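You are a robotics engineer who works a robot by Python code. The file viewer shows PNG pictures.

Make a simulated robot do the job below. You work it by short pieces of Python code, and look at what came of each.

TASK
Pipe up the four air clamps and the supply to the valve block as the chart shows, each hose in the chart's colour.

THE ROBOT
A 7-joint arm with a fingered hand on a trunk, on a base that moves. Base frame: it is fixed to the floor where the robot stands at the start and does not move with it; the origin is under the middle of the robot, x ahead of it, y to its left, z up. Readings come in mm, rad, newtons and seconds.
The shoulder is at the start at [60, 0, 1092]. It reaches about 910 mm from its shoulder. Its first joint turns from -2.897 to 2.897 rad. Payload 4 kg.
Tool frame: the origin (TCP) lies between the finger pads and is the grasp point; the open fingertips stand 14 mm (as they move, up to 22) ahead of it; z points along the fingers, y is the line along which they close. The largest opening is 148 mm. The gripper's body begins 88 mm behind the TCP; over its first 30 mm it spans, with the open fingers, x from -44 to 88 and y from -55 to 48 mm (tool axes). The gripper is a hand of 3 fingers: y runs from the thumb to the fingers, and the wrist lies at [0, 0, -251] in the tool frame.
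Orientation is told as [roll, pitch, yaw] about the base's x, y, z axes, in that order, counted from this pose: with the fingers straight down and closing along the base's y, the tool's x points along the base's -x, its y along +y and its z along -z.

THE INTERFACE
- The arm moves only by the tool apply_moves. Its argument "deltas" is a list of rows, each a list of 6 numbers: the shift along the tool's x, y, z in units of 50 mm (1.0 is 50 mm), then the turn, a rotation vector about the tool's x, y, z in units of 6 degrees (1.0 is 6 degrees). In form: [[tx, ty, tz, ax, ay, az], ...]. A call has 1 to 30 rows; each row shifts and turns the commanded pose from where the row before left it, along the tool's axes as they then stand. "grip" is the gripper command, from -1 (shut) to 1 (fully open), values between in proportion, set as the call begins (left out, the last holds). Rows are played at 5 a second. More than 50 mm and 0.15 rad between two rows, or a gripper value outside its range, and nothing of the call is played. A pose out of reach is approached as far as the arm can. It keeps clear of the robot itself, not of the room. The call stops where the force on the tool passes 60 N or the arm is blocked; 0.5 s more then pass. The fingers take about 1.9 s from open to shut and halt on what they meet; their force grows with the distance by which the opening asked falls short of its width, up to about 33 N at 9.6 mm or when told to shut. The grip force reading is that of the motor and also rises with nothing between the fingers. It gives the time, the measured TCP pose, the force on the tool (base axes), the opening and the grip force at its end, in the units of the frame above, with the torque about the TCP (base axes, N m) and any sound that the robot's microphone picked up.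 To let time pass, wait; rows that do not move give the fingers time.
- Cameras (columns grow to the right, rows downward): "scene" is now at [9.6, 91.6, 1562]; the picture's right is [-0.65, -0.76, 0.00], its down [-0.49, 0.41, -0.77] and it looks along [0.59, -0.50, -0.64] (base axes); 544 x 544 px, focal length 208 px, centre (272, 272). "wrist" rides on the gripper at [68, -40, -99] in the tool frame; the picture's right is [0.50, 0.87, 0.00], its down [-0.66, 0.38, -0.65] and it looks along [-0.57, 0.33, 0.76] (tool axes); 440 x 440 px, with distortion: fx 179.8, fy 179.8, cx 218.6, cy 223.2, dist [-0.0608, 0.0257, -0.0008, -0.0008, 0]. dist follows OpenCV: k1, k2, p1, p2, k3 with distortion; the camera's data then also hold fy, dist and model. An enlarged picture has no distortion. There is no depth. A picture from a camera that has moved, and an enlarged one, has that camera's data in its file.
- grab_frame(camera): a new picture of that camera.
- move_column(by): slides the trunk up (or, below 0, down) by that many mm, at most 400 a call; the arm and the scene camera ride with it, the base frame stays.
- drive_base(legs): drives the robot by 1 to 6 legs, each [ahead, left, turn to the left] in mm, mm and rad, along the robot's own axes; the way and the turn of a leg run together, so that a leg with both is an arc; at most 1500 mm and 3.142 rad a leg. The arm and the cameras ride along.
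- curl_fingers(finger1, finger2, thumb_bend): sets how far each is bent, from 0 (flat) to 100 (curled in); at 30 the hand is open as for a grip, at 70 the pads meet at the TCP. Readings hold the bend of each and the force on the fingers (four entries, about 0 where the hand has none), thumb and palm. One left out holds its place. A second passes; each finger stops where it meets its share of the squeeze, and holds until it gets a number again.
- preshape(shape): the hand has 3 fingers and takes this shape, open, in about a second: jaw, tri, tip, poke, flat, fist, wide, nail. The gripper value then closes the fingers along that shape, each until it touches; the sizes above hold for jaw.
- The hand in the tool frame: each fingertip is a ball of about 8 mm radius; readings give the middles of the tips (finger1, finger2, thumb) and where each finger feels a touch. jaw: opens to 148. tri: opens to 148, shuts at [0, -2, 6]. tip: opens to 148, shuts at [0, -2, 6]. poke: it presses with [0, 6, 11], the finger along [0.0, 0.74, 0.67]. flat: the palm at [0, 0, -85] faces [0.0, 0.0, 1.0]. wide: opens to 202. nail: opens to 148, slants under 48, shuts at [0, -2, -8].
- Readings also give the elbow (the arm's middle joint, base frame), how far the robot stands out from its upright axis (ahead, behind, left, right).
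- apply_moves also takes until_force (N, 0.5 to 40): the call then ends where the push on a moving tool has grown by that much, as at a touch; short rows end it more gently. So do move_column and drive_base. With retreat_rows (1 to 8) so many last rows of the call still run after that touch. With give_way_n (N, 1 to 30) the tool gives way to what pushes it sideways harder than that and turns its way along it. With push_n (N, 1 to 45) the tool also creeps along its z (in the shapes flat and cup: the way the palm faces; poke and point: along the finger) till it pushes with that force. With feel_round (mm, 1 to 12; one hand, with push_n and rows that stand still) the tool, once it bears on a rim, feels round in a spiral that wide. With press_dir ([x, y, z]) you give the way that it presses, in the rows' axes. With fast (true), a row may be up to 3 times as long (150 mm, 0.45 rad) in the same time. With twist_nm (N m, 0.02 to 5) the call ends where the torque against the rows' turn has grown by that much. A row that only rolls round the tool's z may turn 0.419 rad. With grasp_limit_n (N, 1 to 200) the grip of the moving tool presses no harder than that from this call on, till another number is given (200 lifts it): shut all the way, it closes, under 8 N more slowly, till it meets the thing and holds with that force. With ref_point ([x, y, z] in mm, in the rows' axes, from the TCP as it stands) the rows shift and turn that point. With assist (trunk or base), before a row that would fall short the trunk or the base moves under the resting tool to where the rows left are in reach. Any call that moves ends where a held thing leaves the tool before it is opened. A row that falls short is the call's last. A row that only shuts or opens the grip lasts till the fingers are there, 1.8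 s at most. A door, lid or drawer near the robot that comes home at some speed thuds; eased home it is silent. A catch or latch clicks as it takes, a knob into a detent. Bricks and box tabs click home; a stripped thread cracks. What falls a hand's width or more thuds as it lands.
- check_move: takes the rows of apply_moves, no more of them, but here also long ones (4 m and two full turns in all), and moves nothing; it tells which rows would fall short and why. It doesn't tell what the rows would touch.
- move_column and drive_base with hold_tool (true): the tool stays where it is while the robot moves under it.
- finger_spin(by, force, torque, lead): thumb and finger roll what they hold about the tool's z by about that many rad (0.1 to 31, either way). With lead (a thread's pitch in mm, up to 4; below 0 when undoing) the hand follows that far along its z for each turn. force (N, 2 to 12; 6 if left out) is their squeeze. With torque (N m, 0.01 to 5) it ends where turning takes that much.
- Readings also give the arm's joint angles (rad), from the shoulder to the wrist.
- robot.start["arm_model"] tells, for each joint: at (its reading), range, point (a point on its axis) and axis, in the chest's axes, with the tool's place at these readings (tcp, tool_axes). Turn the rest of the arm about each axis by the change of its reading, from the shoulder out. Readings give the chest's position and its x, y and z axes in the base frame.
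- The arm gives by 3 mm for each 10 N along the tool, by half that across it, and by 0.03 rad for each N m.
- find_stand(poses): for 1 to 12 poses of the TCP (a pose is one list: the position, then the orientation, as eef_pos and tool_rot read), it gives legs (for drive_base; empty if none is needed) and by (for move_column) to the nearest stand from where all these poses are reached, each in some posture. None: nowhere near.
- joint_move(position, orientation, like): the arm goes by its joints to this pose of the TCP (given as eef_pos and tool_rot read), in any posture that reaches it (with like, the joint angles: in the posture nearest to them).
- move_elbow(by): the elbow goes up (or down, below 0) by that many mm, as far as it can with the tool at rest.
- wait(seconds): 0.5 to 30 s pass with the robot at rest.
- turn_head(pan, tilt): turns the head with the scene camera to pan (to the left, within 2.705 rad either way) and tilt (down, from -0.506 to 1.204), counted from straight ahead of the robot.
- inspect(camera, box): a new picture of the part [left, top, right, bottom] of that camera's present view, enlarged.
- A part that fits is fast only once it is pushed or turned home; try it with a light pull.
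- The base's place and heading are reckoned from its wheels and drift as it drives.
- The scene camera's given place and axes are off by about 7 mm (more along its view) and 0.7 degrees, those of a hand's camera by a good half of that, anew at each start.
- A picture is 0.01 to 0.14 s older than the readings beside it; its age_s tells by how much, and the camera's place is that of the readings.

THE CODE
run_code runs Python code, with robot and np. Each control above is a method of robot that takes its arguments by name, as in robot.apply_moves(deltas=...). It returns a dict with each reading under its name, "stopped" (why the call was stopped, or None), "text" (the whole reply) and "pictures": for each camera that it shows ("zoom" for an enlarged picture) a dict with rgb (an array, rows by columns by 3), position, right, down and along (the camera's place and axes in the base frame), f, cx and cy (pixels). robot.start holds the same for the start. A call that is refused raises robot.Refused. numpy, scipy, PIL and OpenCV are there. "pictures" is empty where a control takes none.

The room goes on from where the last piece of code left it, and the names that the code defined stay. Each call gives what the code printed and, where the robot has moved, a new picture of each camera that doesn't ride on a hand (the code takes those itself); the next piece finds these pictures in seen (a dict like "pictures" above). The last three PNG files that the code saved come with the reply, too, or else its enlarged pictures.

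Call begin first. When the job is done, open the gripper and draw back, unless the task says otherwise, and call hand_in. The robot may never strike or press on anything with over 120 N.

Request:
begin()

```text
The code runs in /workdir/runs/start0.
time: 0.0
eef_pos: [104.2, -293.0, 1176.9]
tool_rot: [0.0, 0.001, 0.0]
force: [0.4, -1.0, 0.2]
moment: [0.02, -0.04, 0.04]
gripper_width: 148.0
grasp_force: 0.0
shape: jaw
bend: [30.0, 30.0, 30.0]
finger forces: [0.0, 0.0, 0.1, 0.0, 0.0, 0.0]
fingertips: [[71.2, 41.3, 5.6], [-71.5, 40.9, 6.0], [-0.3, -82.4, 5.6]]
joint angles: [-0.019, -0.518, -0.976, 1.88, -0.422, 1.571, -2.461]
elbow: [-87.6, -34.0, 1396.0]
trunk travel left (down, up): [-527.0, 63.0]
robot x, y, heading: [-0.8, -1.5, -0.002]
stands out: [261.0, 285.0, 336.0, 385.0]
chest position: [-0.2, -0.2, 1092.0]
chest axes: [[1.0, 0.0, 0.0001], [0.0, 1.0, 0.0], [-0.0001, 0.0, 1.0]]
head pan, tilt: [-0.705, 0.691]
at 0 s; pictures: scene
```

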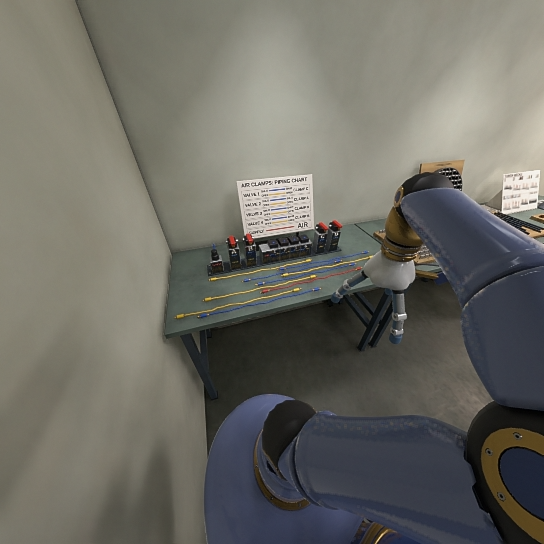

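```python
print(robot.start.keys())
print(robot.start['arm_model'])
r=robot.inspect(camera='scene',box=[225,165,325,245])
r=robot.inspect(camera='scene',box=[195,205,355,300])
r=robot.inspect(camera='scene',box=[165,200,395,345])
print({k:v for k,v in r['pictures']['zoom'].items() if k!='rgb'})
```

```text
dict_keys(['stopped', 'text', 'time', 'eef_pos', 'tool_rot', 'force', 'moment', 'gripper_width', 'grasp_force', 'shape', 'bend', 'finger forces', 'fingertips', 'joint angles', 'elbow', 'trunk travel left (down, up)', 'robot x, y, heading', 'stands out', 'chest position', 'chest axes', 'head pan, tilt', 'pictures', 'arm_model'])
{'at': [-0.01972, -0.51784, -0.97564, 1.87885, -0.4222, 1.57167, -2.46039], 'range': [[-2.86234, 2.86234], [-1.46608, 2.05949], [-2.56563, 2.56563], [0.03491, 2.56563], [-2.86234, 2.86234], [-2.00713, 2.00713], [-3.00197, 3.00197]], 'point': [[60.1, 0.0, -161.7], [60.1, 0.0, 0.2], [10.1, -1.0, 87.9], [-88.1, -33.2, 302.8], [-34.5, -123.0, 336.2], [103.9, -293.8, 336.4], [103.9, -293.8, 266.4]], 'axis': [[-0.0001, 0.0, -1.0], [-0.0198, 0.9998, 0.0], [-0.4948, -0.0098, 0.869], [0.7084, 0.5747, 0.4098], [0.6297, -0.7768, 0.0008], [0.7768, 0.6297, 0.0001], [0.0, 0.0001, -1.0]], 'slides': [False, False, False, False, False, False, False], 'tcp': [103.9, -293.8, 85.7], 'tool_axes': [[-1.0, 0.0001, 0.0], [0.0001, 1.0, 0.0001], [0.0, 0.0001, -1.0]]}
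{'position': array([   9.6,   91.6, 1562. ]), 'right': array([-0.6483, -0.7614,  0.    ]), 'down': array([-0.4851,  0.4131, -0.7707]), 'along': array([ 0.5869, -0.4996, -0.6371]), 'f': 490.7, 'cx': 253.1, 'cy': 270.8, 'age_s': 0.032}
at 0 s; pictures: 002_zoom.png, 003_zoom.png, 004_zoom.png
```

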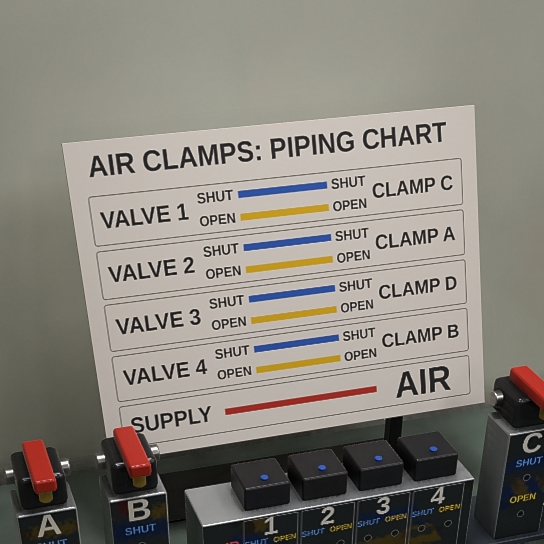

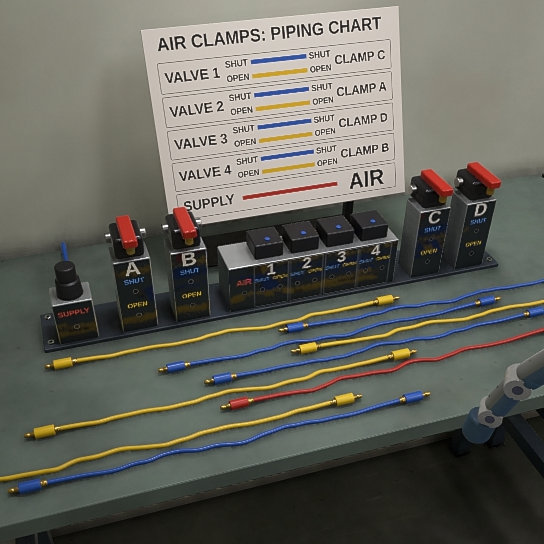

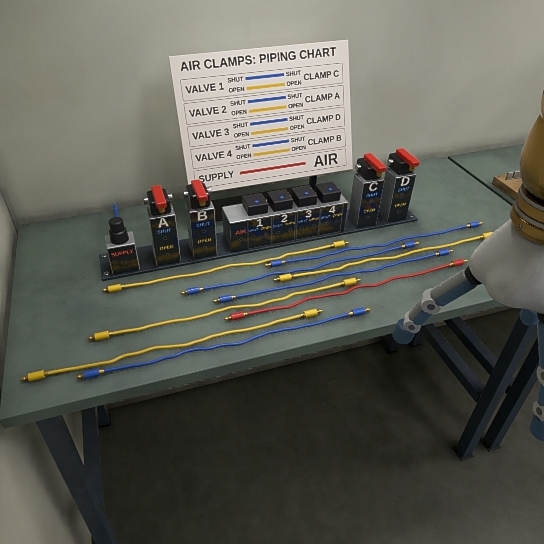

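```python
import numpy as np, cv2
from PIL import Image
from scipy.spatial.transform import Rotation as Rot
np.set_printoptions(precision=3,suppress=True,linewidth=160)
def save(p,name,scale=1):
    im=Image.fromarray(np.asarray(p['rgb']).astype(np.uint8))
    if scale!=1: im=im.resize((int(im.width*scale),int(im.height*scale)),Image.LANCZOS)
    im.save(name)
def ray(p,u,v):
    if 'dist' in p and p.get('dist') is not None:
        K=np.array([[p['f'],0,p['cx']],[0,p.get('fy',p['f']),p['cy']],[0,0,1]])
        x,y=cv2.undistortPoints(np.array([[[u,v]]],float),K,np.array(p['dist'],float))[0,0]
    else:
        x=(u-p['cx'])/p['f']; y=(v-p['cy'])/p['f']
    d=np.array(p['along'])+x*np.array(p['right'])+y*np.array(p['down'])
    return np.array(p['position'],float),d/np.linalg.norm(d)
def onz(p,u,v,z):
    o,d=ray(p,u,v); return o+d*(z-o[2])/d[2]
p0=robot.grab_frame(camera='scene')['pictures']['scene']
save(p0,'s0.png',2)
for z in (700,750,800,850,900):
    print(z,[onz(p0,*uv,z)[:2] for uv in [(165,335),(171,255),(354,224),(390,282)]])
for uv in [(215,398),(205,400),(207,440),(360,350)]:
    print(onz(p0,*uv,0))
r=robot.inspect(camera='scene',box=[250,225,320,275])
save(r['pictures']['zoom'],'z.png',2)
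w=robot.grab_frame(camera='wrist')['pictures']['wrist']
print({k:v for k,v in w.items() if k!='rgb'})
save(w,'w.png',2)
```

```text
700 [array([775.44 , 109.856]), array([1424.646, -152.954]), array([  841.733, -1591.849]), array([  258.71 , -1075.237])]
750 [array([731.017, 108.797]), array([1342.567, -138.769]), array([  793.465, -1494.201]), array([  244.261, -1007.555])]
800 [array([686.595, 107.738]), array([1260.488, -124.584]), array([  745.198, -1396.553]), array([ 229.811, -939.873])]
850 [array([642.173, 106.679]), array([1178.408, -110.398]), array([  696.93 , -1298.905]), array([ 215.362, -872.191])]
900 [array([597.751, 105.62 ]), array([1096.329,  -96.213]), array([  648.663, -1201.258]), array([ 200.912, -804.509])]
[674.52  35.63   0.  ]
[707.381  93.113  -0.   ]
[501.609 182.48    0.   ]
[  228.034 -1032.903     0.   ]
{'position': array([  36. , -333.9, 1276.6]), 'right': array([-0.5  ,  0.866, -0.001]), 'down': array([0.655, 0.378, 0.654]), 'along': array([ 0.567,  0.326, -0.756]), 'f': 179.8, 'cx': 218.6, 'cy': 223.2, 'fy': 179.8, 'dist': array([-0.061,  0.026, -0.001, -0.001,  0.   ]), 'model': 'radial', 'age_s': 0.031}
at 0 s; pictures: s0.png, z.png, w.png
```

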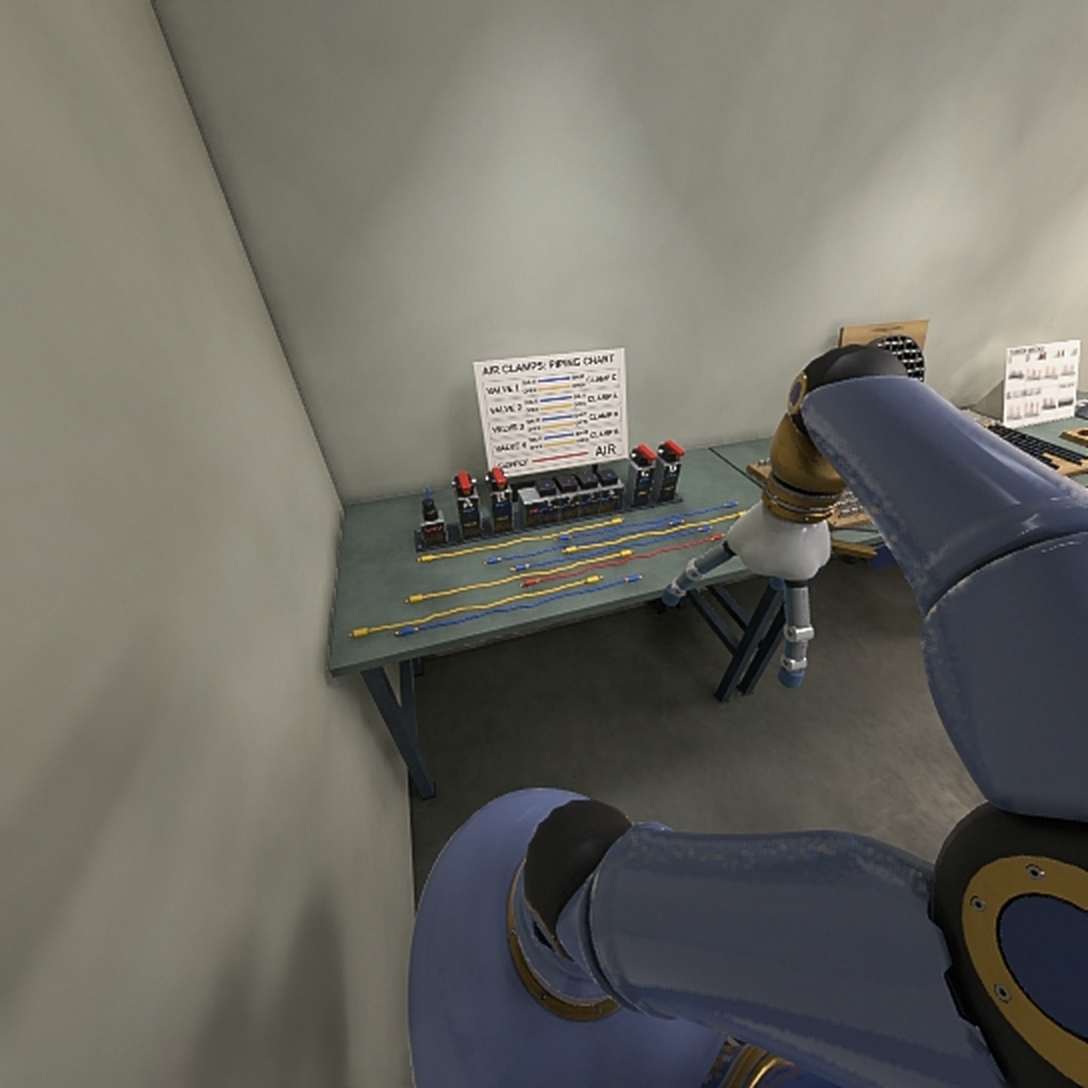

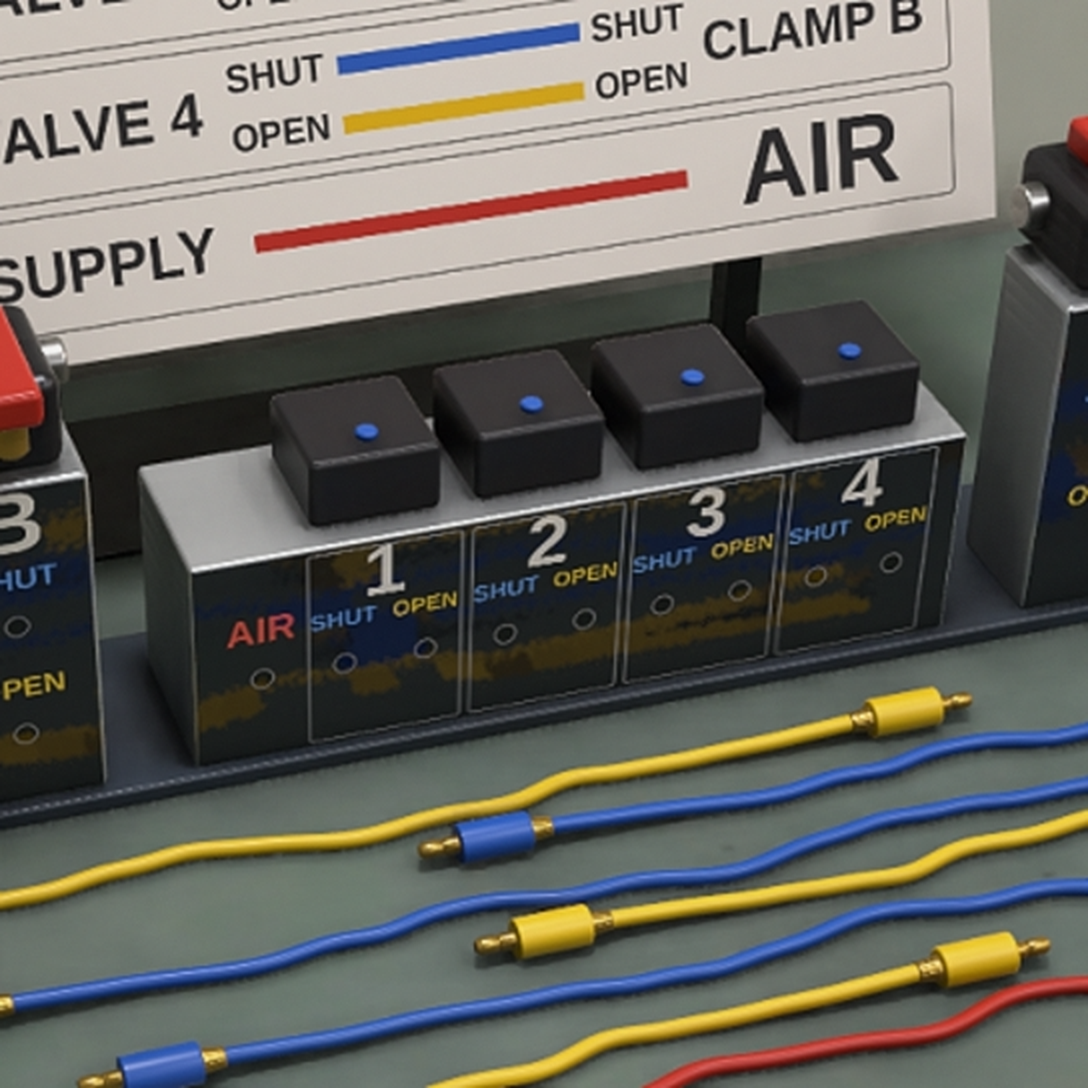

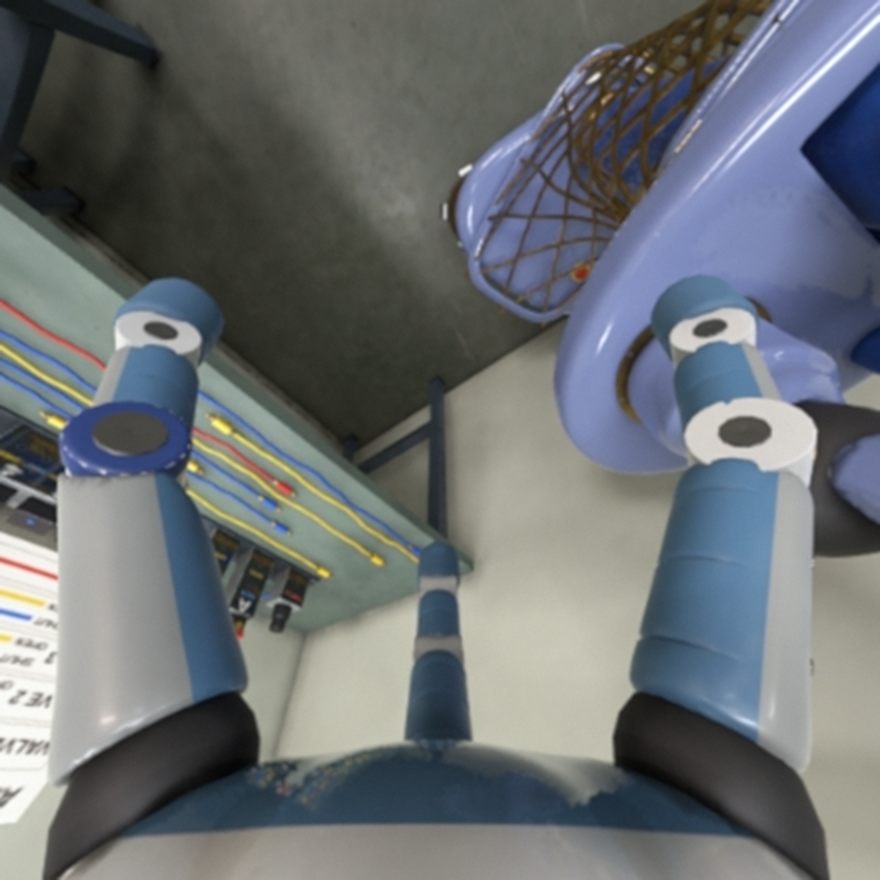

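```python
ims=[]
for pan,tilt in [(0.9,0.9),(-1.6,0.8),(-2.6,0.8),(2.4,0.9)]:
    r=robot.turn_head(pan=pan,tilt=tilt)
    p=robot.grab_frame(camera='scene')['pictures']['scene']
    ims.append(p['rgb']); print(p['position'])
Image.fromarray(np.vstack([np.hstack(ims[:2]),np.hstack(ims[2:])]).astype(np.uint8)).save('room.png')
r=robot.turn_head(pan=-0.6,tilt=0.7)
def tri(obs):
    A=np.zeros((3,3));b=np.zeros(3)
    rs=[ray(*o) for o in obs]
    for o,d in rs:
        M=np.eye(3)-np.outer(d,d);A+=M;b+=M@o
    x=np.linalg.solve(A,b)
    return x,[float(np.linalg.norm(np.cross(x-o,d))) for o,d in rs]
print(tri([(p0,425/2,559/2),(w,322/2,571/2)]))
print(tri([(p0,415/2,599/2),(w,376/2,560/2)]))
print(tri([(p0,531/2,583/2),(w,285/2,488/2)]))
```

```text
[ -10.3  214.1 1543.7]
[ -62.6   64.6 1552.3]
[-134.2  106.5 1552.3]
[-119.4  205.4 1543.7]
(array([ 812.278, -190.838,  852.718]), [2.1974961285321903, 2.1974961285323085])
(array([ 697.616, -105.779,  857.503]), [1.6451094758886418, 1.6451094758885985])
(array([ 557.729, -334.852,  865.99 ]), [2.4889314812644914, 2.488931481264421])
at 14 s; pictures: scene, room.png
```

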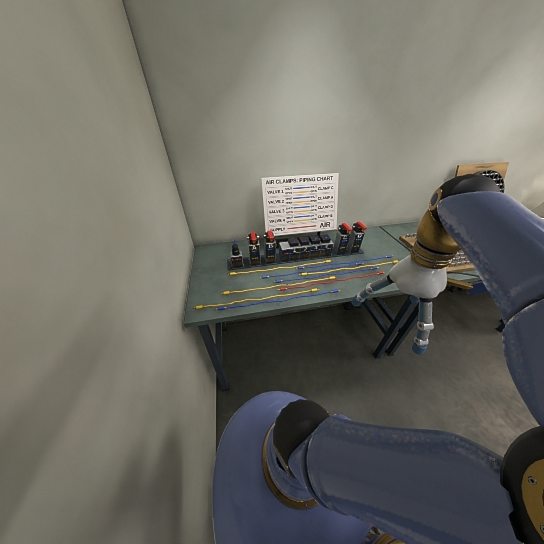

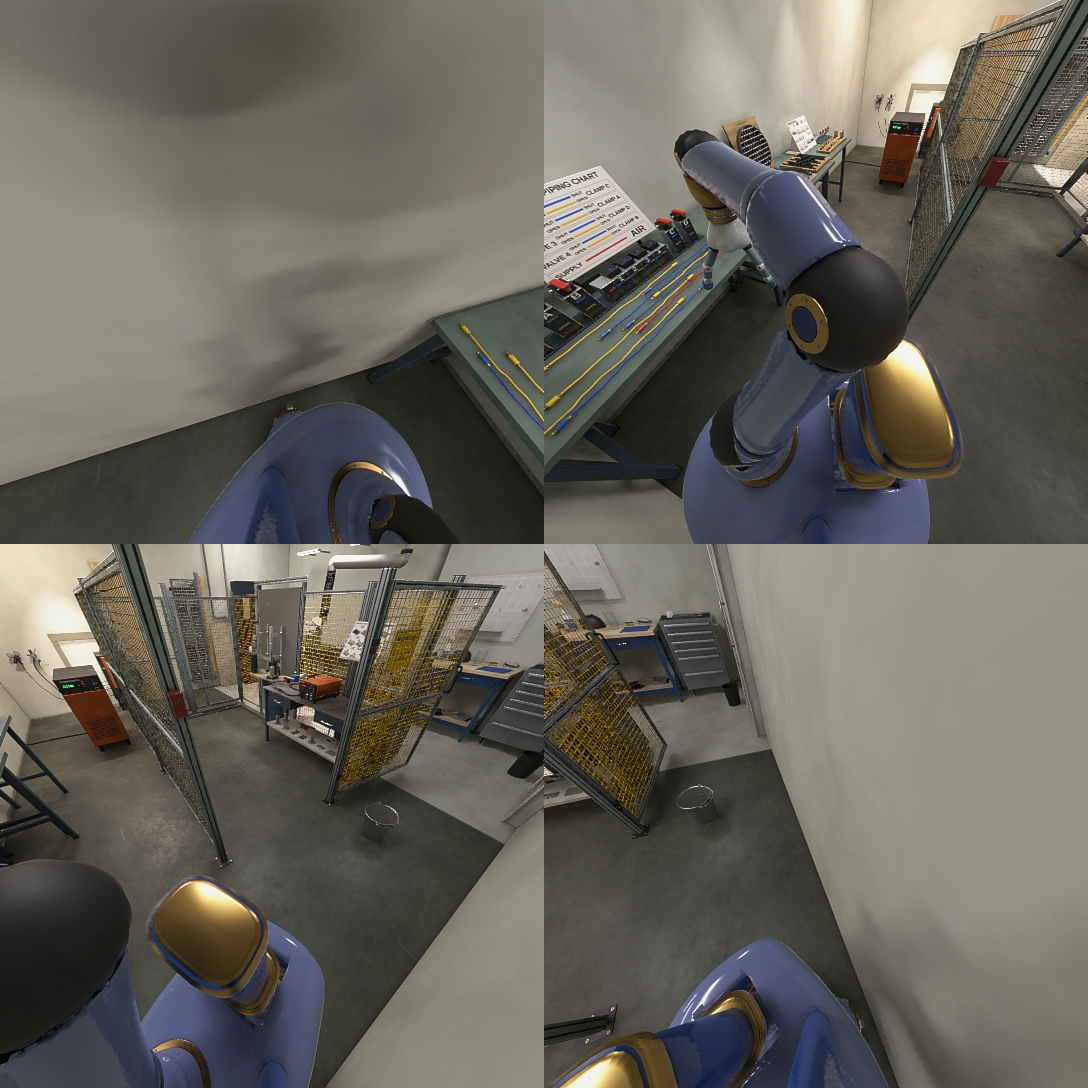

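```python
for uv in [(165,335),(171,255),(354,224),(330,296),(208,276),(360,250)]:
    print(onz(p0,*uv,850))
a=onz(p0,165,335,850);b=onz(p0,330,296,850);d=b-a
print(np.arctan2(d[0],-d[1]))
r=robot.drive_base(legs=[[-70,-165,0],[0,0,-0.41],[120,0,0]])
print(r['text'])
r=robot.turn_head(pan=-0.1,tilt=0.8)
```

```text
[642.173 106.679 850.   ]
[1178.408 -110.398  850.   ]
[  696.93  -1298.905   850.   ]
[ 352.325 -560.011  850.   ]
[ 858.712 -188.845  850.   ]
[  475.463 -1018.994   850.   ]
-0.41010466701098003
time: 18.1
eef_pos: [22.3, -522.1, 1176.3]
tool_rot: [0.001, 0.0, -0.398]
force: [0.8, 0.2, -0.9]
moment: [0.02, 0.0, -0.02]
gripper_width: 148.0
grasp_force: 0.1
shape: jaw
bend: [30.0, 30.0, 30.0]
finger forces: [0.0, 0.0, 0.0, 0.1, 0.0, 0.0]
fingertips: [[71.2, 41.3, 5.6], [-71.5, 40.9, 6.0], [-0.3, -82.4, 5.6]]
joint angles: [-0.019, -0.518, -0.976, 1.88, -0.422, 1.571, -2.461]
elbow: [-55.2, -209.0, 1393.8]
trunk travel left (down, up): [-527.0, 63.0]
robot x, y, heading: [37.2, -208.3, -0.395]
stands out: [261.0, 351.0, 325.0, 385.0]
chest position: [40.8, -213.0, 1092.5]
chest axes: [[0.9214, -0.3886, -0.0003], [0.3886, 0.9214, 0.0], [0.0003, -0.0001, 1.0]]
head pan, tilt: [-0.6, 0.7]
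at 19 s; pictures: scene
```

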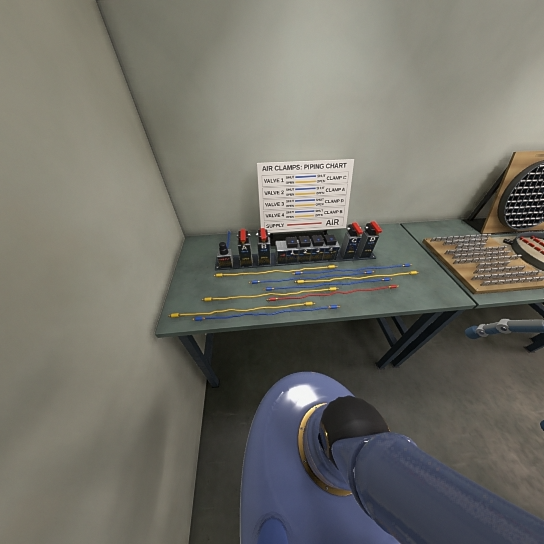

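```python
TH=-0.41
def RT(): return Rot.from_euler('z',TH).as_matrix()
def toT(p): return np.asarray(p,float)@RT()
def toB(p): return np.asarray(p,float)@RT().T
def proj(p,P):
    P=np.asarray(P,float); d=P-np.array(p['position'])
    z=d@np.array(p['along']); x=d@np.array(p['right'])/z; y=d@np.array(p['down'])/z
    if p.get('dist') is not None:
        k1,k2,p1,p2,k3=p['dist']; r2=x*x+y*y; s=1+k1*r2+k2*r2*r2+k3*r2**3
        x,y=x*s+2*p1*x*y+p2*(r2+2*x*x), y*s+p1*(r2+2*y*y)+2*p2*x*y
    u=x*p['f']+p['cx']; v=y*p.get('fy',p['f'])+p['cy']
    return np.stack([np.where(z>0,u,-1e4),np.where(z>0,v,-1e4)],-1)
def ortho(ps,z,X=(520,1000),Y=(380,-700),s=1.2,name=None,grid=50):
    if isinstance(ps,dict): ps=[ps]
    xs=np.arange(X[1],X[0],-1/s); ys=np.arange(Y[0],Y[1],-1/s)
    G=np.stack(list(np.meshgrid(xs,ys,indexing='ij'))+[np.full((len(xs),len(ys)),z)],-1)
    out=np.zeros(G.shape,np.uint8)
    for p in ps:
        uv=proj(p,toB(G)).astype(np.float32)
        im=np.asarray(p['rgb']).astype(np.uint8)
        o=cv2.remap(im,uv[...,0],uv[...,1],cv2.INTER_CUBIC)
        m=(uv[...,0]>1)&(uv[...,0]<im.shape[1]-2)&(uv[...,1]>1)&(uv[...,1]<im.shape[0]-2)
        out[m]=o[m]
    out=np.ascontiguousarray(out)
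    if grid:
        ov=out.copy()
        for x in range(int(np.ceil(X[0]/grid))*grid,int(X[1])+1,grid):
            r_=int(round((X[1]-x)*s)); cv2.line(ov,(0,r_),(out.shape[1],r_),(255,255,255),1); cv2.putText(out,str(x),(2,r_-2),0,0.4,(255,255,255),1)
        for y in range(int(np.ceil(Y[1]/grid))*grid,int(Y[0])+1,grid):
            c=int(round((Y[0]-y)*s)); cv2.line(ov,(c,0),(c,out.shape[0]),(255,255,255),1); cv2.putText(out,str(y),(c+2,12),0,0.4,(255,255,255),1)
        out=cv2.addWeighted(out,0.8,ov,0.2,0)
    if name: Image.fromarray(out).save(name)
    return out
def zoom(cam,box): return robot.inspect(camera=cam,box=[int(b) for b in box])['pictures']['zoom']
zs=[zoom('scene',b) for b in ([150,210,290,350],[290,210,430,350])]
o=ortho(zs,858,name='o.png')
print(toT(r['chest position']))
```

```text
[ 122.027 -177.903 1092.5  ]
at 19 s; pictures: o.png
```

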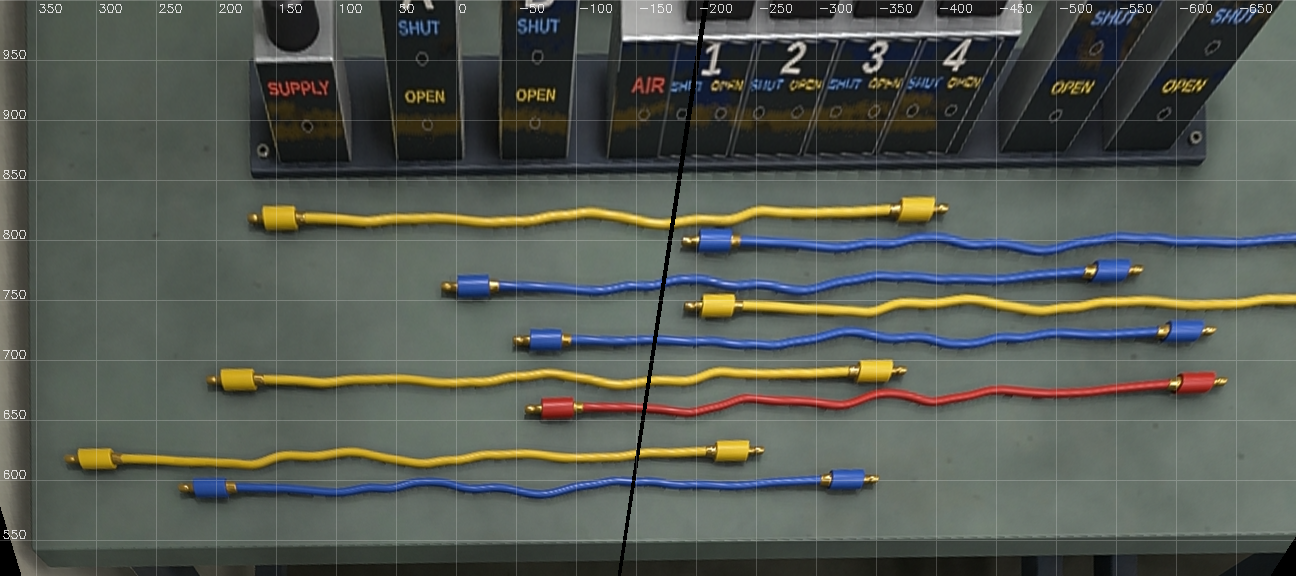

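```python
R0=np.diag([-1.,1.,-1.])
def R_of(rpy): return Rot.from_euler('xyz',rpy).as_matrix()@R0
def rpy_of(R): return Rot.from_matrix(R@R0.T).as_euler('xyz')
S={}
def upd(r):
    S.update({k:v for k,v in r.items() if k!='pictures'}); return r
def pose():  # in table frame
    return toT(S['eef_pos']), RT().T@R_of(S['tool_rot'])
def st():
    P,R=pose()
    print('t',S['time'],'P',P.round(1),'z',R[:,2].round(3),'x',R[:,0].round(3),'F',toT(S['force']).round(1),'w',S['gripper_width'],'gf',S['grasp_force'],'stop',S['stopped'])
upd(r)
def rows_to(P0,Ra,P1,Rb,step=40,ang=0.12,n=None):
    rv=Rot.from_matrix(Ra.T@Rb).as_rotvec()
    if n is None: n=int(max(1,np.ceil(np.linalg.norm(P1-P0)/step),np.ceil(np.linalg.norm(rv)/ang)))
    rows=[];R=Ra.copy()
    for i in range(n):
        d=R.T@((P1-P0)/n)
        rows.append(list(d/50)+list(rv/n/np.radians(6)))
        R=R@Rot.from_rotvec(rv/n).as_matrix()
    return [[float(x) for x in r_] for r_ in rows]
def Rt(yaw,tilt=0,roll=0):
    # tool x horizontal heading = yaw (camera side); z tilted by tilt toward that heading
    c,s=np.cos(tilt),np.sin(tilt)
    x=np.array([c,0,s]);z=np.array([s,0,-c]);y=np.cross(z,x)
    return Rot.from_euler('z',yaw).as_matrix()@Rot.from_euler('x',roll).as_matrix()@np.stack([x,y,z],1)
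st()
P,R=pose()
tgt=np.array([520,-300,1150.])
for yaw in (np.pi,np.pi/2,-np.pi/2,0):
    rows=rows_to(P,R,tgt,Rt(yaw))
    print(yaw,len(rows),robot.check_move(deltas=rows[:30])['text'])
```

```text
t 19.4 P [ 228.1 -470.1 1178.1] z [-0.     0.001 -1.   ] x [-1.    -0.012  0.   ] F [-0.1 -0.9 -0.1] w 148.0 gf 0.1 stop None
3.141592653589793 9 every row is in reach
fingertips at the last pose, as now bent (base frame): [[309.0, -418.0, 1144.0], [439.0, -475.0, 1144.0], [325.0, -559.0, 1144.0]]
1.5707963267948966 14 every row is in reach
fingertips at the last pose, as now bent (base frame): [[424.0, -435.0, 1144.0], [367.0, -565.0, 1144.0], [283.0, -451.0, 1144.0]]
-1.5707963267948966 13 every row is in reach
fingertips at the last pose, as now bent (base frame): [[292.0, -532.0, 1143.0], [349.0, -402.0, 1143.0], [433.0, -517.0, 1143.0]]
0 27 would fall short: row 17, 18, 19, 20, 21, 22, 23, 24, 25, 26, 27 (row 17: joint 6, 7 at its end (1 is at the shoulder); short by 5.0 mm and 0.052 rad; another posture of the arm reaches the last pose; with assist the robot looks for a place from which the rows are in reach)
fingertips at the last pose, as now bent (base frame): [[407.0, -549.0, 1145.0], [276.0, -493.0, 1145.0], [391.0, -408.0, 1145.0]]
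at 19 s; pictures: scene
```

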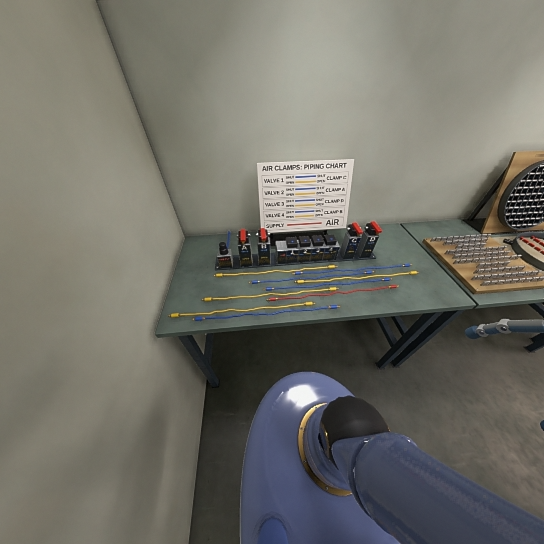

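```python
AM=robot.start['arm_model']
Q0=np.array(AM['at']);PT=np.array(AM['point']);AX=np.array(AM['axis']);AX/=np.linalg.norm(AX,axis=1)[:,None]
QR=np.array(AM['range']);TCP0=np.array(AM['tcp']);TA0=np.array(AM['tool_axes']).T
def fk(q,full=False):
    R=np.eye(3);t=np.zeros(3);pts=[];axs=[]
    for i in range(7):
        pts.append(R@PT[i]+t);axs.append(R@AX[i])
        Ri=Rot.from_rotvec(AX[i]*(q[i]-Q0[i])).as_matrix()
        t=R@(PT[i]-Ri@PT[i])+t;R=R@Ri
    if full: return R@TCP0+t,R@TA0,np.array(pts),np.array(axs)
    return R@TCP0+t,R@TA0
def chest(): return toT(S['chest position']), RT().T@np.array(S['chest axes']).T
def fkT(q):
    c,C=chest();p,R=fk(q);return c+C@p,C@R
print(fkT(S['joint angles']),pose())
def mv(P1,R1=None,step=40,ang=0.12,n=None,**kw):
    P,R=pose()
    if R1 is None:R1=R
    rows=rows_to(P,R,np.array(P1,float),R1,step,ang,n)
    while rows:
        r=upd(robot.apply_moves(deltas=rows[:30],**kw));rows=rows[30:]
        if r['stopped']: print('STOP',r['stopped']);break
    return r
r=mv([520,-250,1200.],Rt(-np.pi/2));st()
print(S['joint angles'],fkT(S['joint angles']))
```

```text
(array([ 228.917, -470.451, 1177.825]), array([[-1.   , -0.011,  0.   ],
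       [-0.011,  1.   ,  0.001],
       [-0.   ,  0.001, -1.   ]])) (array([ 228.107, -470.139, 1178.1  ]), array([[-1.   , -0.012, -0.   ],
       [-0.012,  1.   ,  0.001],
       [ 0.   ,  0.001, -1.   ]]))
t 22.5 P [ 520.9 -251.6 1200.9] z [-0.008  0.002 -1.   ] x [ 0.    -1.    -0.002] F [ 0.  -0.5 -1.8] w 148.0 gf 0.0 stop None
[-1.395, -0.321, -1.302, 1.655, -0.305, 1.581, -3.025] (array([ 521.579, -251.184, 1200.851]), array([[-0.   , -1.   , -0.007],
       [-1.   ,  0.   ,  0.003],
       [-0.003,  0.007, -1.   ]]))
at 22 s; pictures: scene
```

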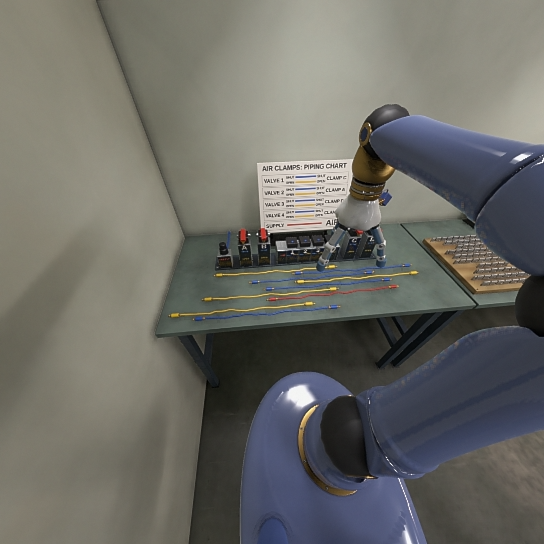

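```python
def still(n=1,**kw): return upd(robot.apply_moves(deltas=[[0]*6]*n,**kw))
def zoomat(cam,PT_,half):
    p=robot.grab_frame(camera=cam)['pictures'][cam]
    u,v=proj(p,toB(PT_)); W=p['rgb'].shape[1]
    u=min(max(u,half),W-half);v=min(max(v,half),W-half)
    return zoom(cam,[u-half,v-half,u+half,v+half])
def tile(ims,name,cols=3,size=None):
    ims=[np.asarray(i['rgb'] if isinstance(i,dict) else i).astype(np.uint8) for i in ims]
    size=size or ims[0].shape[0]
    ims=[cv2.resize(i,(size,size),interpolation=cv2.INTER_CUBIC) for i in ims]
    while len(ims)%cols: ims.append(np.zeros_like(ims[0]))
    Image.fromarray(np.vstack([np.hstack(ims[i:i+cols]) for i in range(0,len(ims),cols)])).save(name)
ims=[];wi=[]
for sh in ('jaw','tip','nail'):
    upd(robot.preshape(shape=sh))
    for g in (0.3,-0.3,-0.5,-0.7,-0.85,-1):
        still(1,grip=g);still(2)
        print(sh,g,S['gripper_width'],S['bend'],S['fingertips'],S['grasp_force'])
        if g in(-0.7,):
            ims.append(zoomat('scene',pose()[0]+[0,0,50],40));wi.append(robot.grab_frame(camera='wrist')['pictures']['wrist'])
tile(ims+wi,'t.png',3,480)
```

```text
jaw 0.3 94.6 [44.0, 44.0, 45.0] [[48.6, 28.5, 6.1], [-48.0, 28.1, 6.0], [0.8, -55.7, 5.9]] 0.1
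jaw -0.3 52.2 [56.0, 56.0, 56.0] [[29.6, 16.9, 5.7], [-30.5, 16.5, 6.3], [-0.5, -33.7, 6.3]] 0.1
jaw -0.5 37.7 [60.0, 60.0, 60.0] [[23.0, 13.1, 6.2], [-22.6, 12.7, 6.4], [-0.1, -26.3, 6.5]] 0.1
jaw -0.7 21.9 [64.0, 64.0, 64.0] [[16.1, 8.7, 6.7], [-16.5, 9.4, 5.6], [-0.1, -19.9, 6.0]] 0.1
jaw -0.85 10.1 [67.0, 67.0, 67.0] [[11.8, 5.8, 5.6], [-12.4, 7.0, 6.0], [-1.1, -14.0, 6.4]] 0.0
jaw -1 0.2 [71.0, 71.0, 70.0] [[5.5, 4.5, 5.0], [-5.4, 3.7, 6.2], [0.4, -3.6, 6.3]] 33.2
tip 0.3 95.5 [44.0, 44.0, 44.0] [[48.0, 28.0, 6.2], [-47.7, 28.8, 5.7], [0.2, -56.6, 5.9]] 0.0
tip -0.3 51.3 [56.0, 56.0, 56.0] [[28.9, 15.8, 5.8], [-29.2, 16.6, 6.5], [-0.3, -32.5, 6.0]] 0.1
tip -0.5 37.4 [60.0, 60.0, 60.0] [[22.6, 13.6, 6.4], [-22.9, 13.2, 5.4], [-0.4, -26.1, 6.6]] 0.1
tip -0.7 22.8 [64.0, 64.0, 64.0] [[16.6, 10.0, 5.0], [-17.7, 9.2, 5.8], [0.9, -19.0, 5.9]] 0.0
tip -0.85 11.4 [68.0, 68.0, 67.0] [[10.1, 7.1, 4.9], [-11.0, 6.0, 5.4], [0.3, -14.4, 6.6]] 0.0
tip -1 0.0 [71.0, 71.0, 70.0] [[4.9, 3.5, 4.7], [-4.9, 2.5, 6.5], [0.0, -5.3, 4.8]] 33.3
nail 0.3 94.1 [44.0, 44.0, 45.0] [[48.3, 28.3, 5.5], [-47.6, 27.9, 6.4], [-0.2, -56.1, 4.8]] 0.1
nail -0.3 51.1 [59.0, 59.0, 48.0] [[29.6, 17.0, -6.0], [-28.7, 16.2, -6.1], [-0.4, -33.7, -5.7]] 0.1
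nail -0.5 37.8 [64.0, 64.0, 54.0] [[23.3, 12.4, -8.1], [-23.1, 13.3, -8.3], [0.3, -25.8, -7.9]] 0.0
nail -0.7 20.8 [70.0, 70.0, 58.0] [[16.4, 9.4, -7.3], [-16.0, 9.2, -7.7], [-0.4, -19.5, -7.4]] 0.1
nail -0.85 10.9 [72.0, 72.0, 60.0] [[12.8, 6.9, -8.6], [-11.0, 5.8, -8.3], [0.2, -12.9, -8.6]] 0.1
nail -1 0.0 [75.0, 75.0, 84.0] [[5.2, 3.7, -7.9], [-5.7, 4.3, -7.6], [0.1, -5.6, -8.7]] 33.1
at 57 s; pictures: scene, t.png
```

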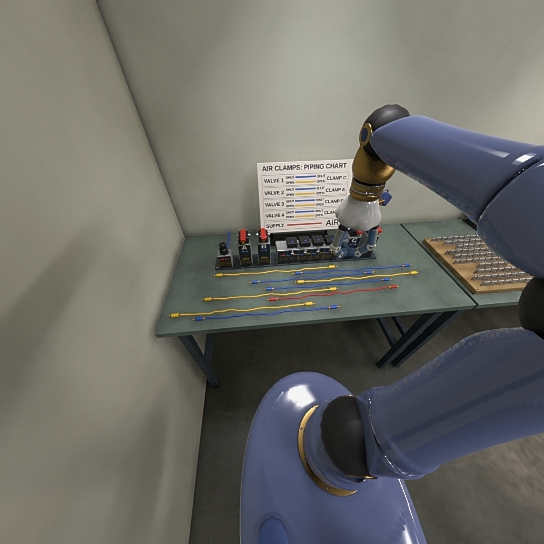

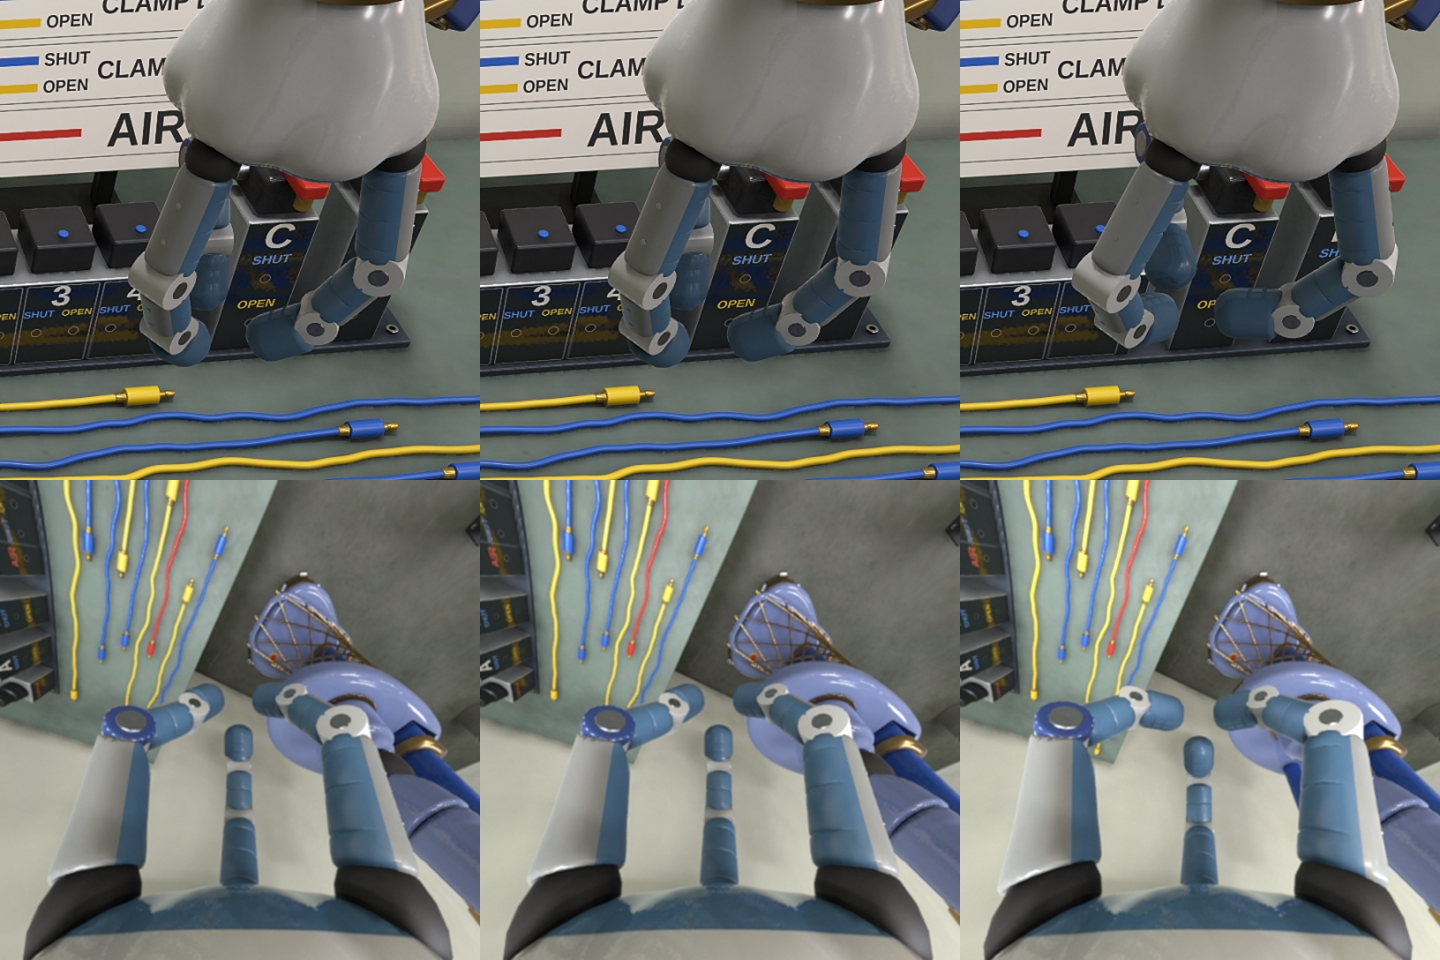

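```python
def wpic(): return robot.grab_frame(camera='wrist')['pictures']['wrist']
def curl(f1=None,f2=None,th=None):
    kw={k:float(v) for k,v in (('finger1',f1),('finger2',f2),('thumb_bend',th)) if v is not None}
    return upd(robot.curl_fingers(**kw))
upd(robot.preshape(shape='jaw'))
wi=[];FP={}
for b in (0,15,30,50,60,66,72,80,90,100):
    curl(b,30,30);still(2)
    print(b,S['bend'],S['fingertips'][0],S['finger forces'])
    FP[b]=(wpic(),dict(S));wi.append(FP[b][0]['rgb'][100:,100:])
tile(wi,'t.png',4,400)
curl(30,30,30)
```

```text
0 [0.0, 30.0, 14.0] [97.8, 57.1, -13.6] [0.1, 0.0, 0.0, 0.0, 0.0, 0.0]
15 [15.0, 30.0, 23.0] [86.4, 49.7, -2.8] [0.0, 0.0, 0.0, 0.0, 0.0, 0.0]
30 [30.0, 30.0, 23.0] [71.3, 41.7, 6.2] [0.0, 0.1, 0.0, 0.1, 0.0, 0.0]
50 [50.0, 30.0, 32.0] [38.7, 23.5, 6.0] [0.1, 0.0, 0.0, 0.0, 0.0, 0.0]
60 [60.0, 30.0, 32.0] [23.4, 12.8, 5.9] [0.1, 0.0, 0.0, 0.0, 0.0, 0.0]
66 [66.0, 30.0, 31.0] [12.3, 7.7, 5.9] [0.0, 0.0, 0.0, 0.1, 0.1, 0.1]
72 [72.0, 30.0, 31.0] [4.0, 3.0, 2.9] [0.0, 0.1, 0.0, 0.0, 0.0, 0.1]
80 [80.0, 30.0, 30.0] [-7.4, -4.6, -8.0] [0.1, 0.0, 0.0, 0.0, 0.0, 0.0]
90 [90.0, 30.0, 30.0] [-14.8, -9.8, -25.7] [0.0, 0.0, 0.0, 0.0, 0.0, 0.0]
100 [100.0, 30.0, 31.0] [-18.7, -11.6, -44.9] [0.1, 0.0, 0.0, 0.1, 0.0, 0.1]
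at 74 s; pictures: scene, t.png
```

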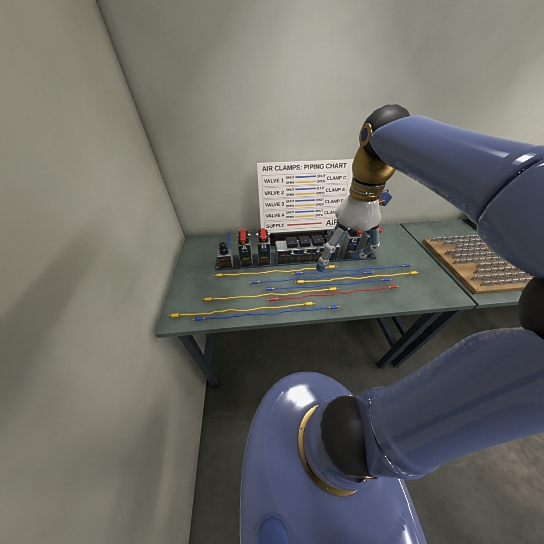

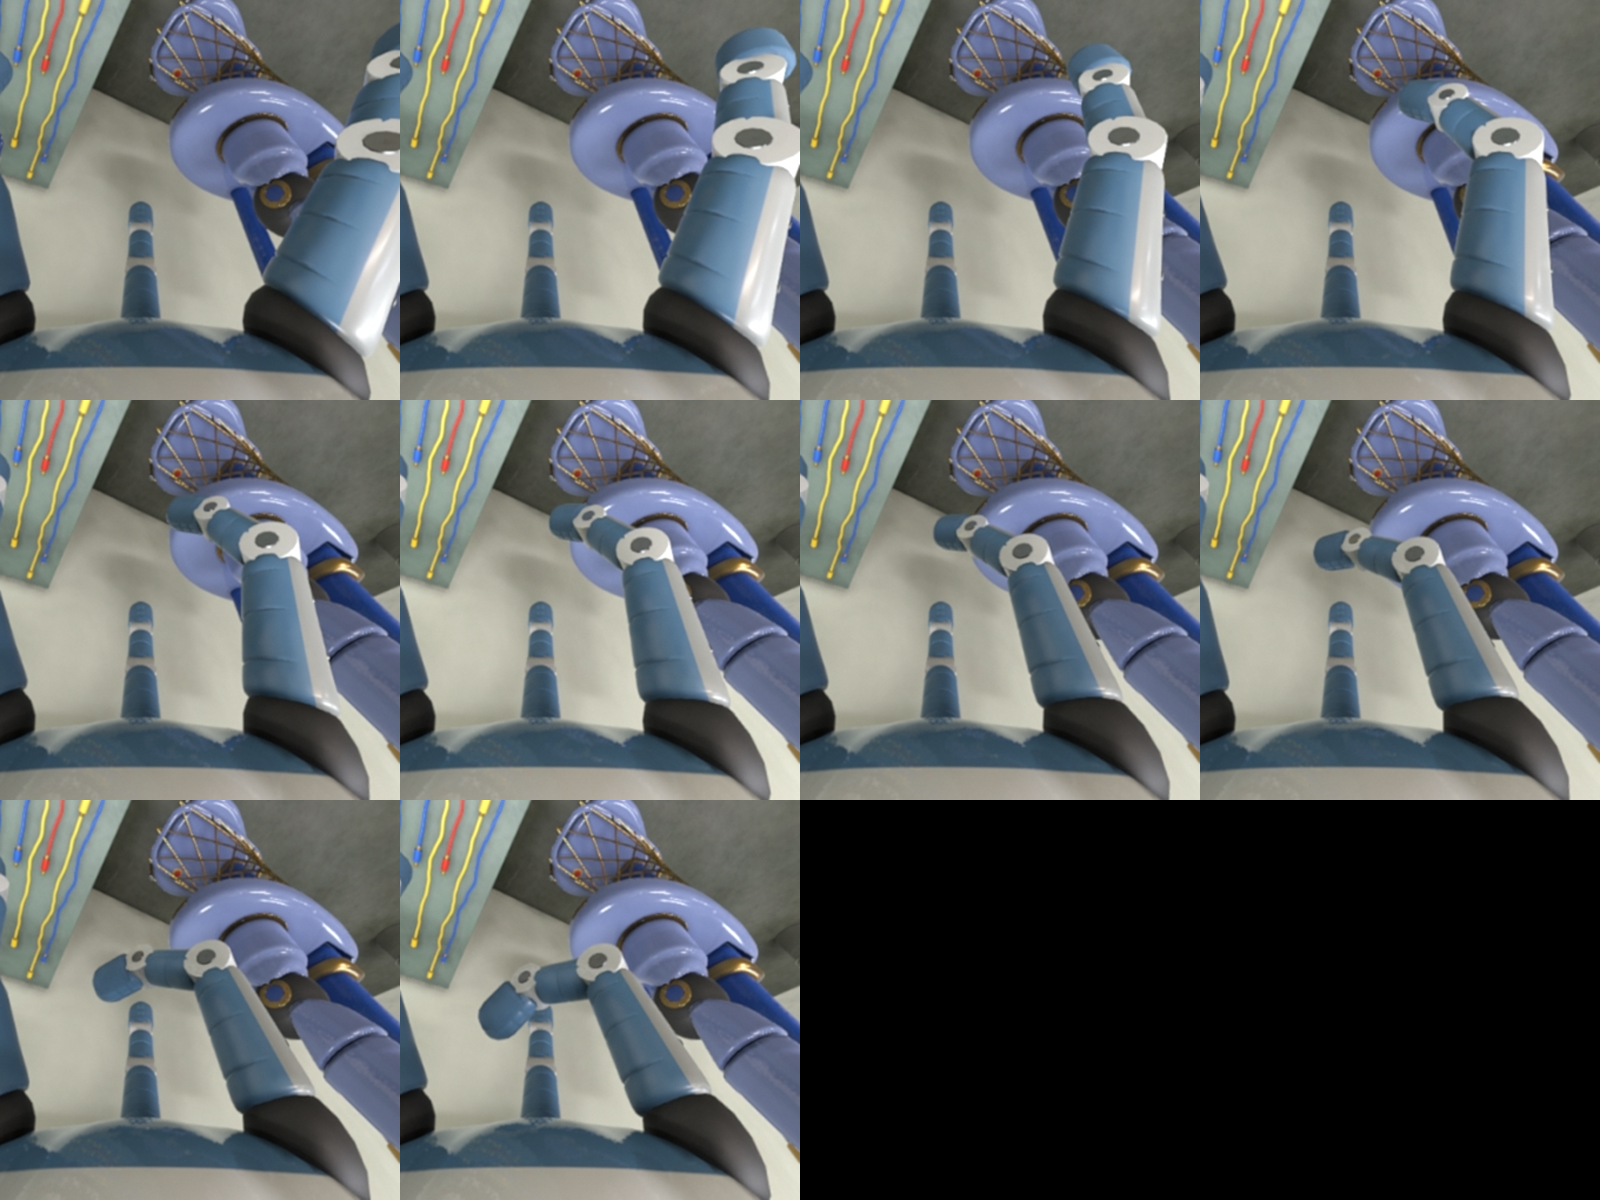

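```python
def cam_in_tool(p,s):
    P=np.array(s['eef_pos']);R=R_of(s['tool_rot'])
    q=dict(p);q['position']=R.T@(np.array(p['position'])-P)
    for k in('right','down','along'):q[k]=R.T@np.array(p[k])
    return q
e=np.array([.866,.5,0]);n=np.array([.5,-.866,0])
for b,k,h in [(30,(320,136),(303,74)),(50,(305,138),(247,94)),(60,(267,140),(210,107)),(66,(240,146),(188,116)),(72,(222,151),(168,126)),(80,(215,153),(155,140)),(100,(198,161),(124,176))]:
    q=cam_in_tool(*FP[b]);out=[]
    for uv,off in((k,9),(h,8)):
        o,d=ray(q,100+uv[0]*.85,100+uv[1]*.85);x=o+d*(off-o@n)/(d@n);out.append((round(x@e,1),round(x[2],1)))
    t=np.array(FP[b][1]['fingertips'][0])
    print(b,out,(round(t@e,1),t[2]))
print({k:q[k] for k in('position','right','down','along')})
upd(robot.preshape(shape='jaw'))
r=upd(robot.drive_base(legs=[[70,-50,0]]));st();print(chest(),S['stands out'])
upd(robot.turn_head(pan=-0.2,tilt=0.85))
```

```text
30 [(np.float64(67.1), np.float64(-51.5)), (np.float64(80.1), np.float64(-19.0))] (np.float64(82.6), np.float64(6.2))
50 [(np.float64(63.7), np.float64(-50.3)), (np.float64(59.1), np.float64(-15.9))] (np.float64(45.3), np.float64(6.0))
60 [(np.float64(54.5), np.float64(-45.7)), (np.float64(43.0), np.float64(-13.4))] (np.float64(26.7), np.float64(5.9))
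66 [(np.float64(46.2), np.float64(-43.9)), (np.float64(32.2), np.float64(-12.8))] (np.float64(14.5), np.float64(5.9))
72 [(np.float64(40.0), np.float64(-43.1)), (np.float64(21.4), np.float64(-13.6))] (np.float64(5.0), np.float64(2.9))
80 [(np.float64(37.5), np.float64(-42.7)), (np.float64(13.8), np.float64(-19.8))] (np.float64(-8.7), np.float64(-8.0))
100 [(np.float64(30.8), np.float64(-43.5)), (np.float64(-3.0), np.float64(-35.3))] (np.float64(-22.0), np.float64(-44.9))
{'position': array([ 68.326, -39.009, -98.737]), 'right': array([ 0.5  ,  0.866, -0.001]), 'down': array([-0.657,  0.378, -0.653]), 'along': array([-0.565,  0.327,  0.758])}
t 76.4 P [ 591.3 -300.7 1201.2] z [-0.     0.002 -1.   ] x [ 0.001 -1.    -0.002] F [ 0.1  0.3 -0.4] w 148.0 gf 0.0 stop None
(array([ 192.695, -228.857, 1092.5  ]), array([[ 1.   , -0.011, -0.   ],
       [ 0.011,  1.   ,  0.   ],
       [ 0.   , -0.   ,  1.   ]])) [490.0, 316.0, 327.0, 297.0]
at 77 s; pictures: scene
```

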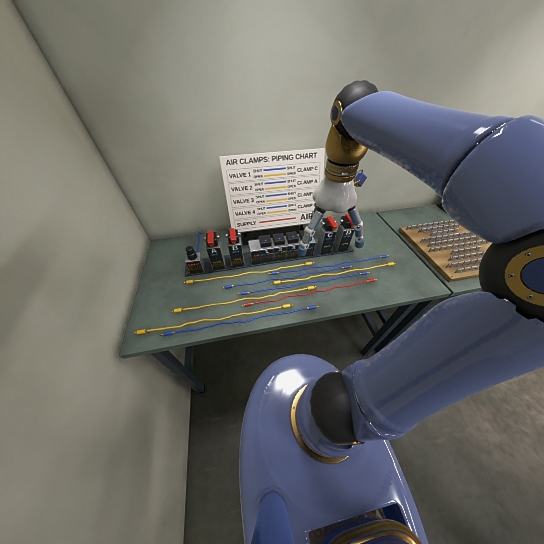

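```python
import time
D=np.radians
def Rg(yaw=0,al=30,roll=0,spin=0,pitch=0):
    a=D(al);z=np.array([np.sin(a),0,-np.cos(a)]);f=np.array([np.cos(a),0,np.sin(a)]);l=np.array([0,1.,0])
    s=D(spin);c=np.cos(s)*l-np.sin(s)*f;e2=np.cross(z,c)
    k=np.sqrt(3)/2
    M=np.stack([k*c+.5*e2,-.5*c+k*e2,z],1)
    return Rot.from_euler('xyz',[D(roll),D(pitch),D(yaw)]).as_matrix()@M
def chk(P1,R1):
    P,R=pose();rows=rows_to(P,R,np.array(P1,float),R1,60,0.2)
    t=robot.check_move(deltas=rows)['text'].split('\n')[0];return t
print(chk([680,-280,1050],Rg(0,15,0,90)))
r=mv([680,-280,1050],Rg(0,15,0,90));st();print(S['joint angles'],toT(S['elbow']))
w=wpic();save(w,'w.png',2)
```

```text
every row is in reach
t 81.6 P [ 679.1 -279.6 1049.2] z [ 0.262 -0.001 -0.965] x [-0.836  0.5   -0.227] F [ 0.1  0.6 -0.7] w 148.0 gf 0.1 stop None
[-1.944, -0.206, -1.988, 2.009, -0.241, 0.796, -0.967] [ 315.243 -292.809 1422.   ]
at 82 s; pictures: scene, w.png
```

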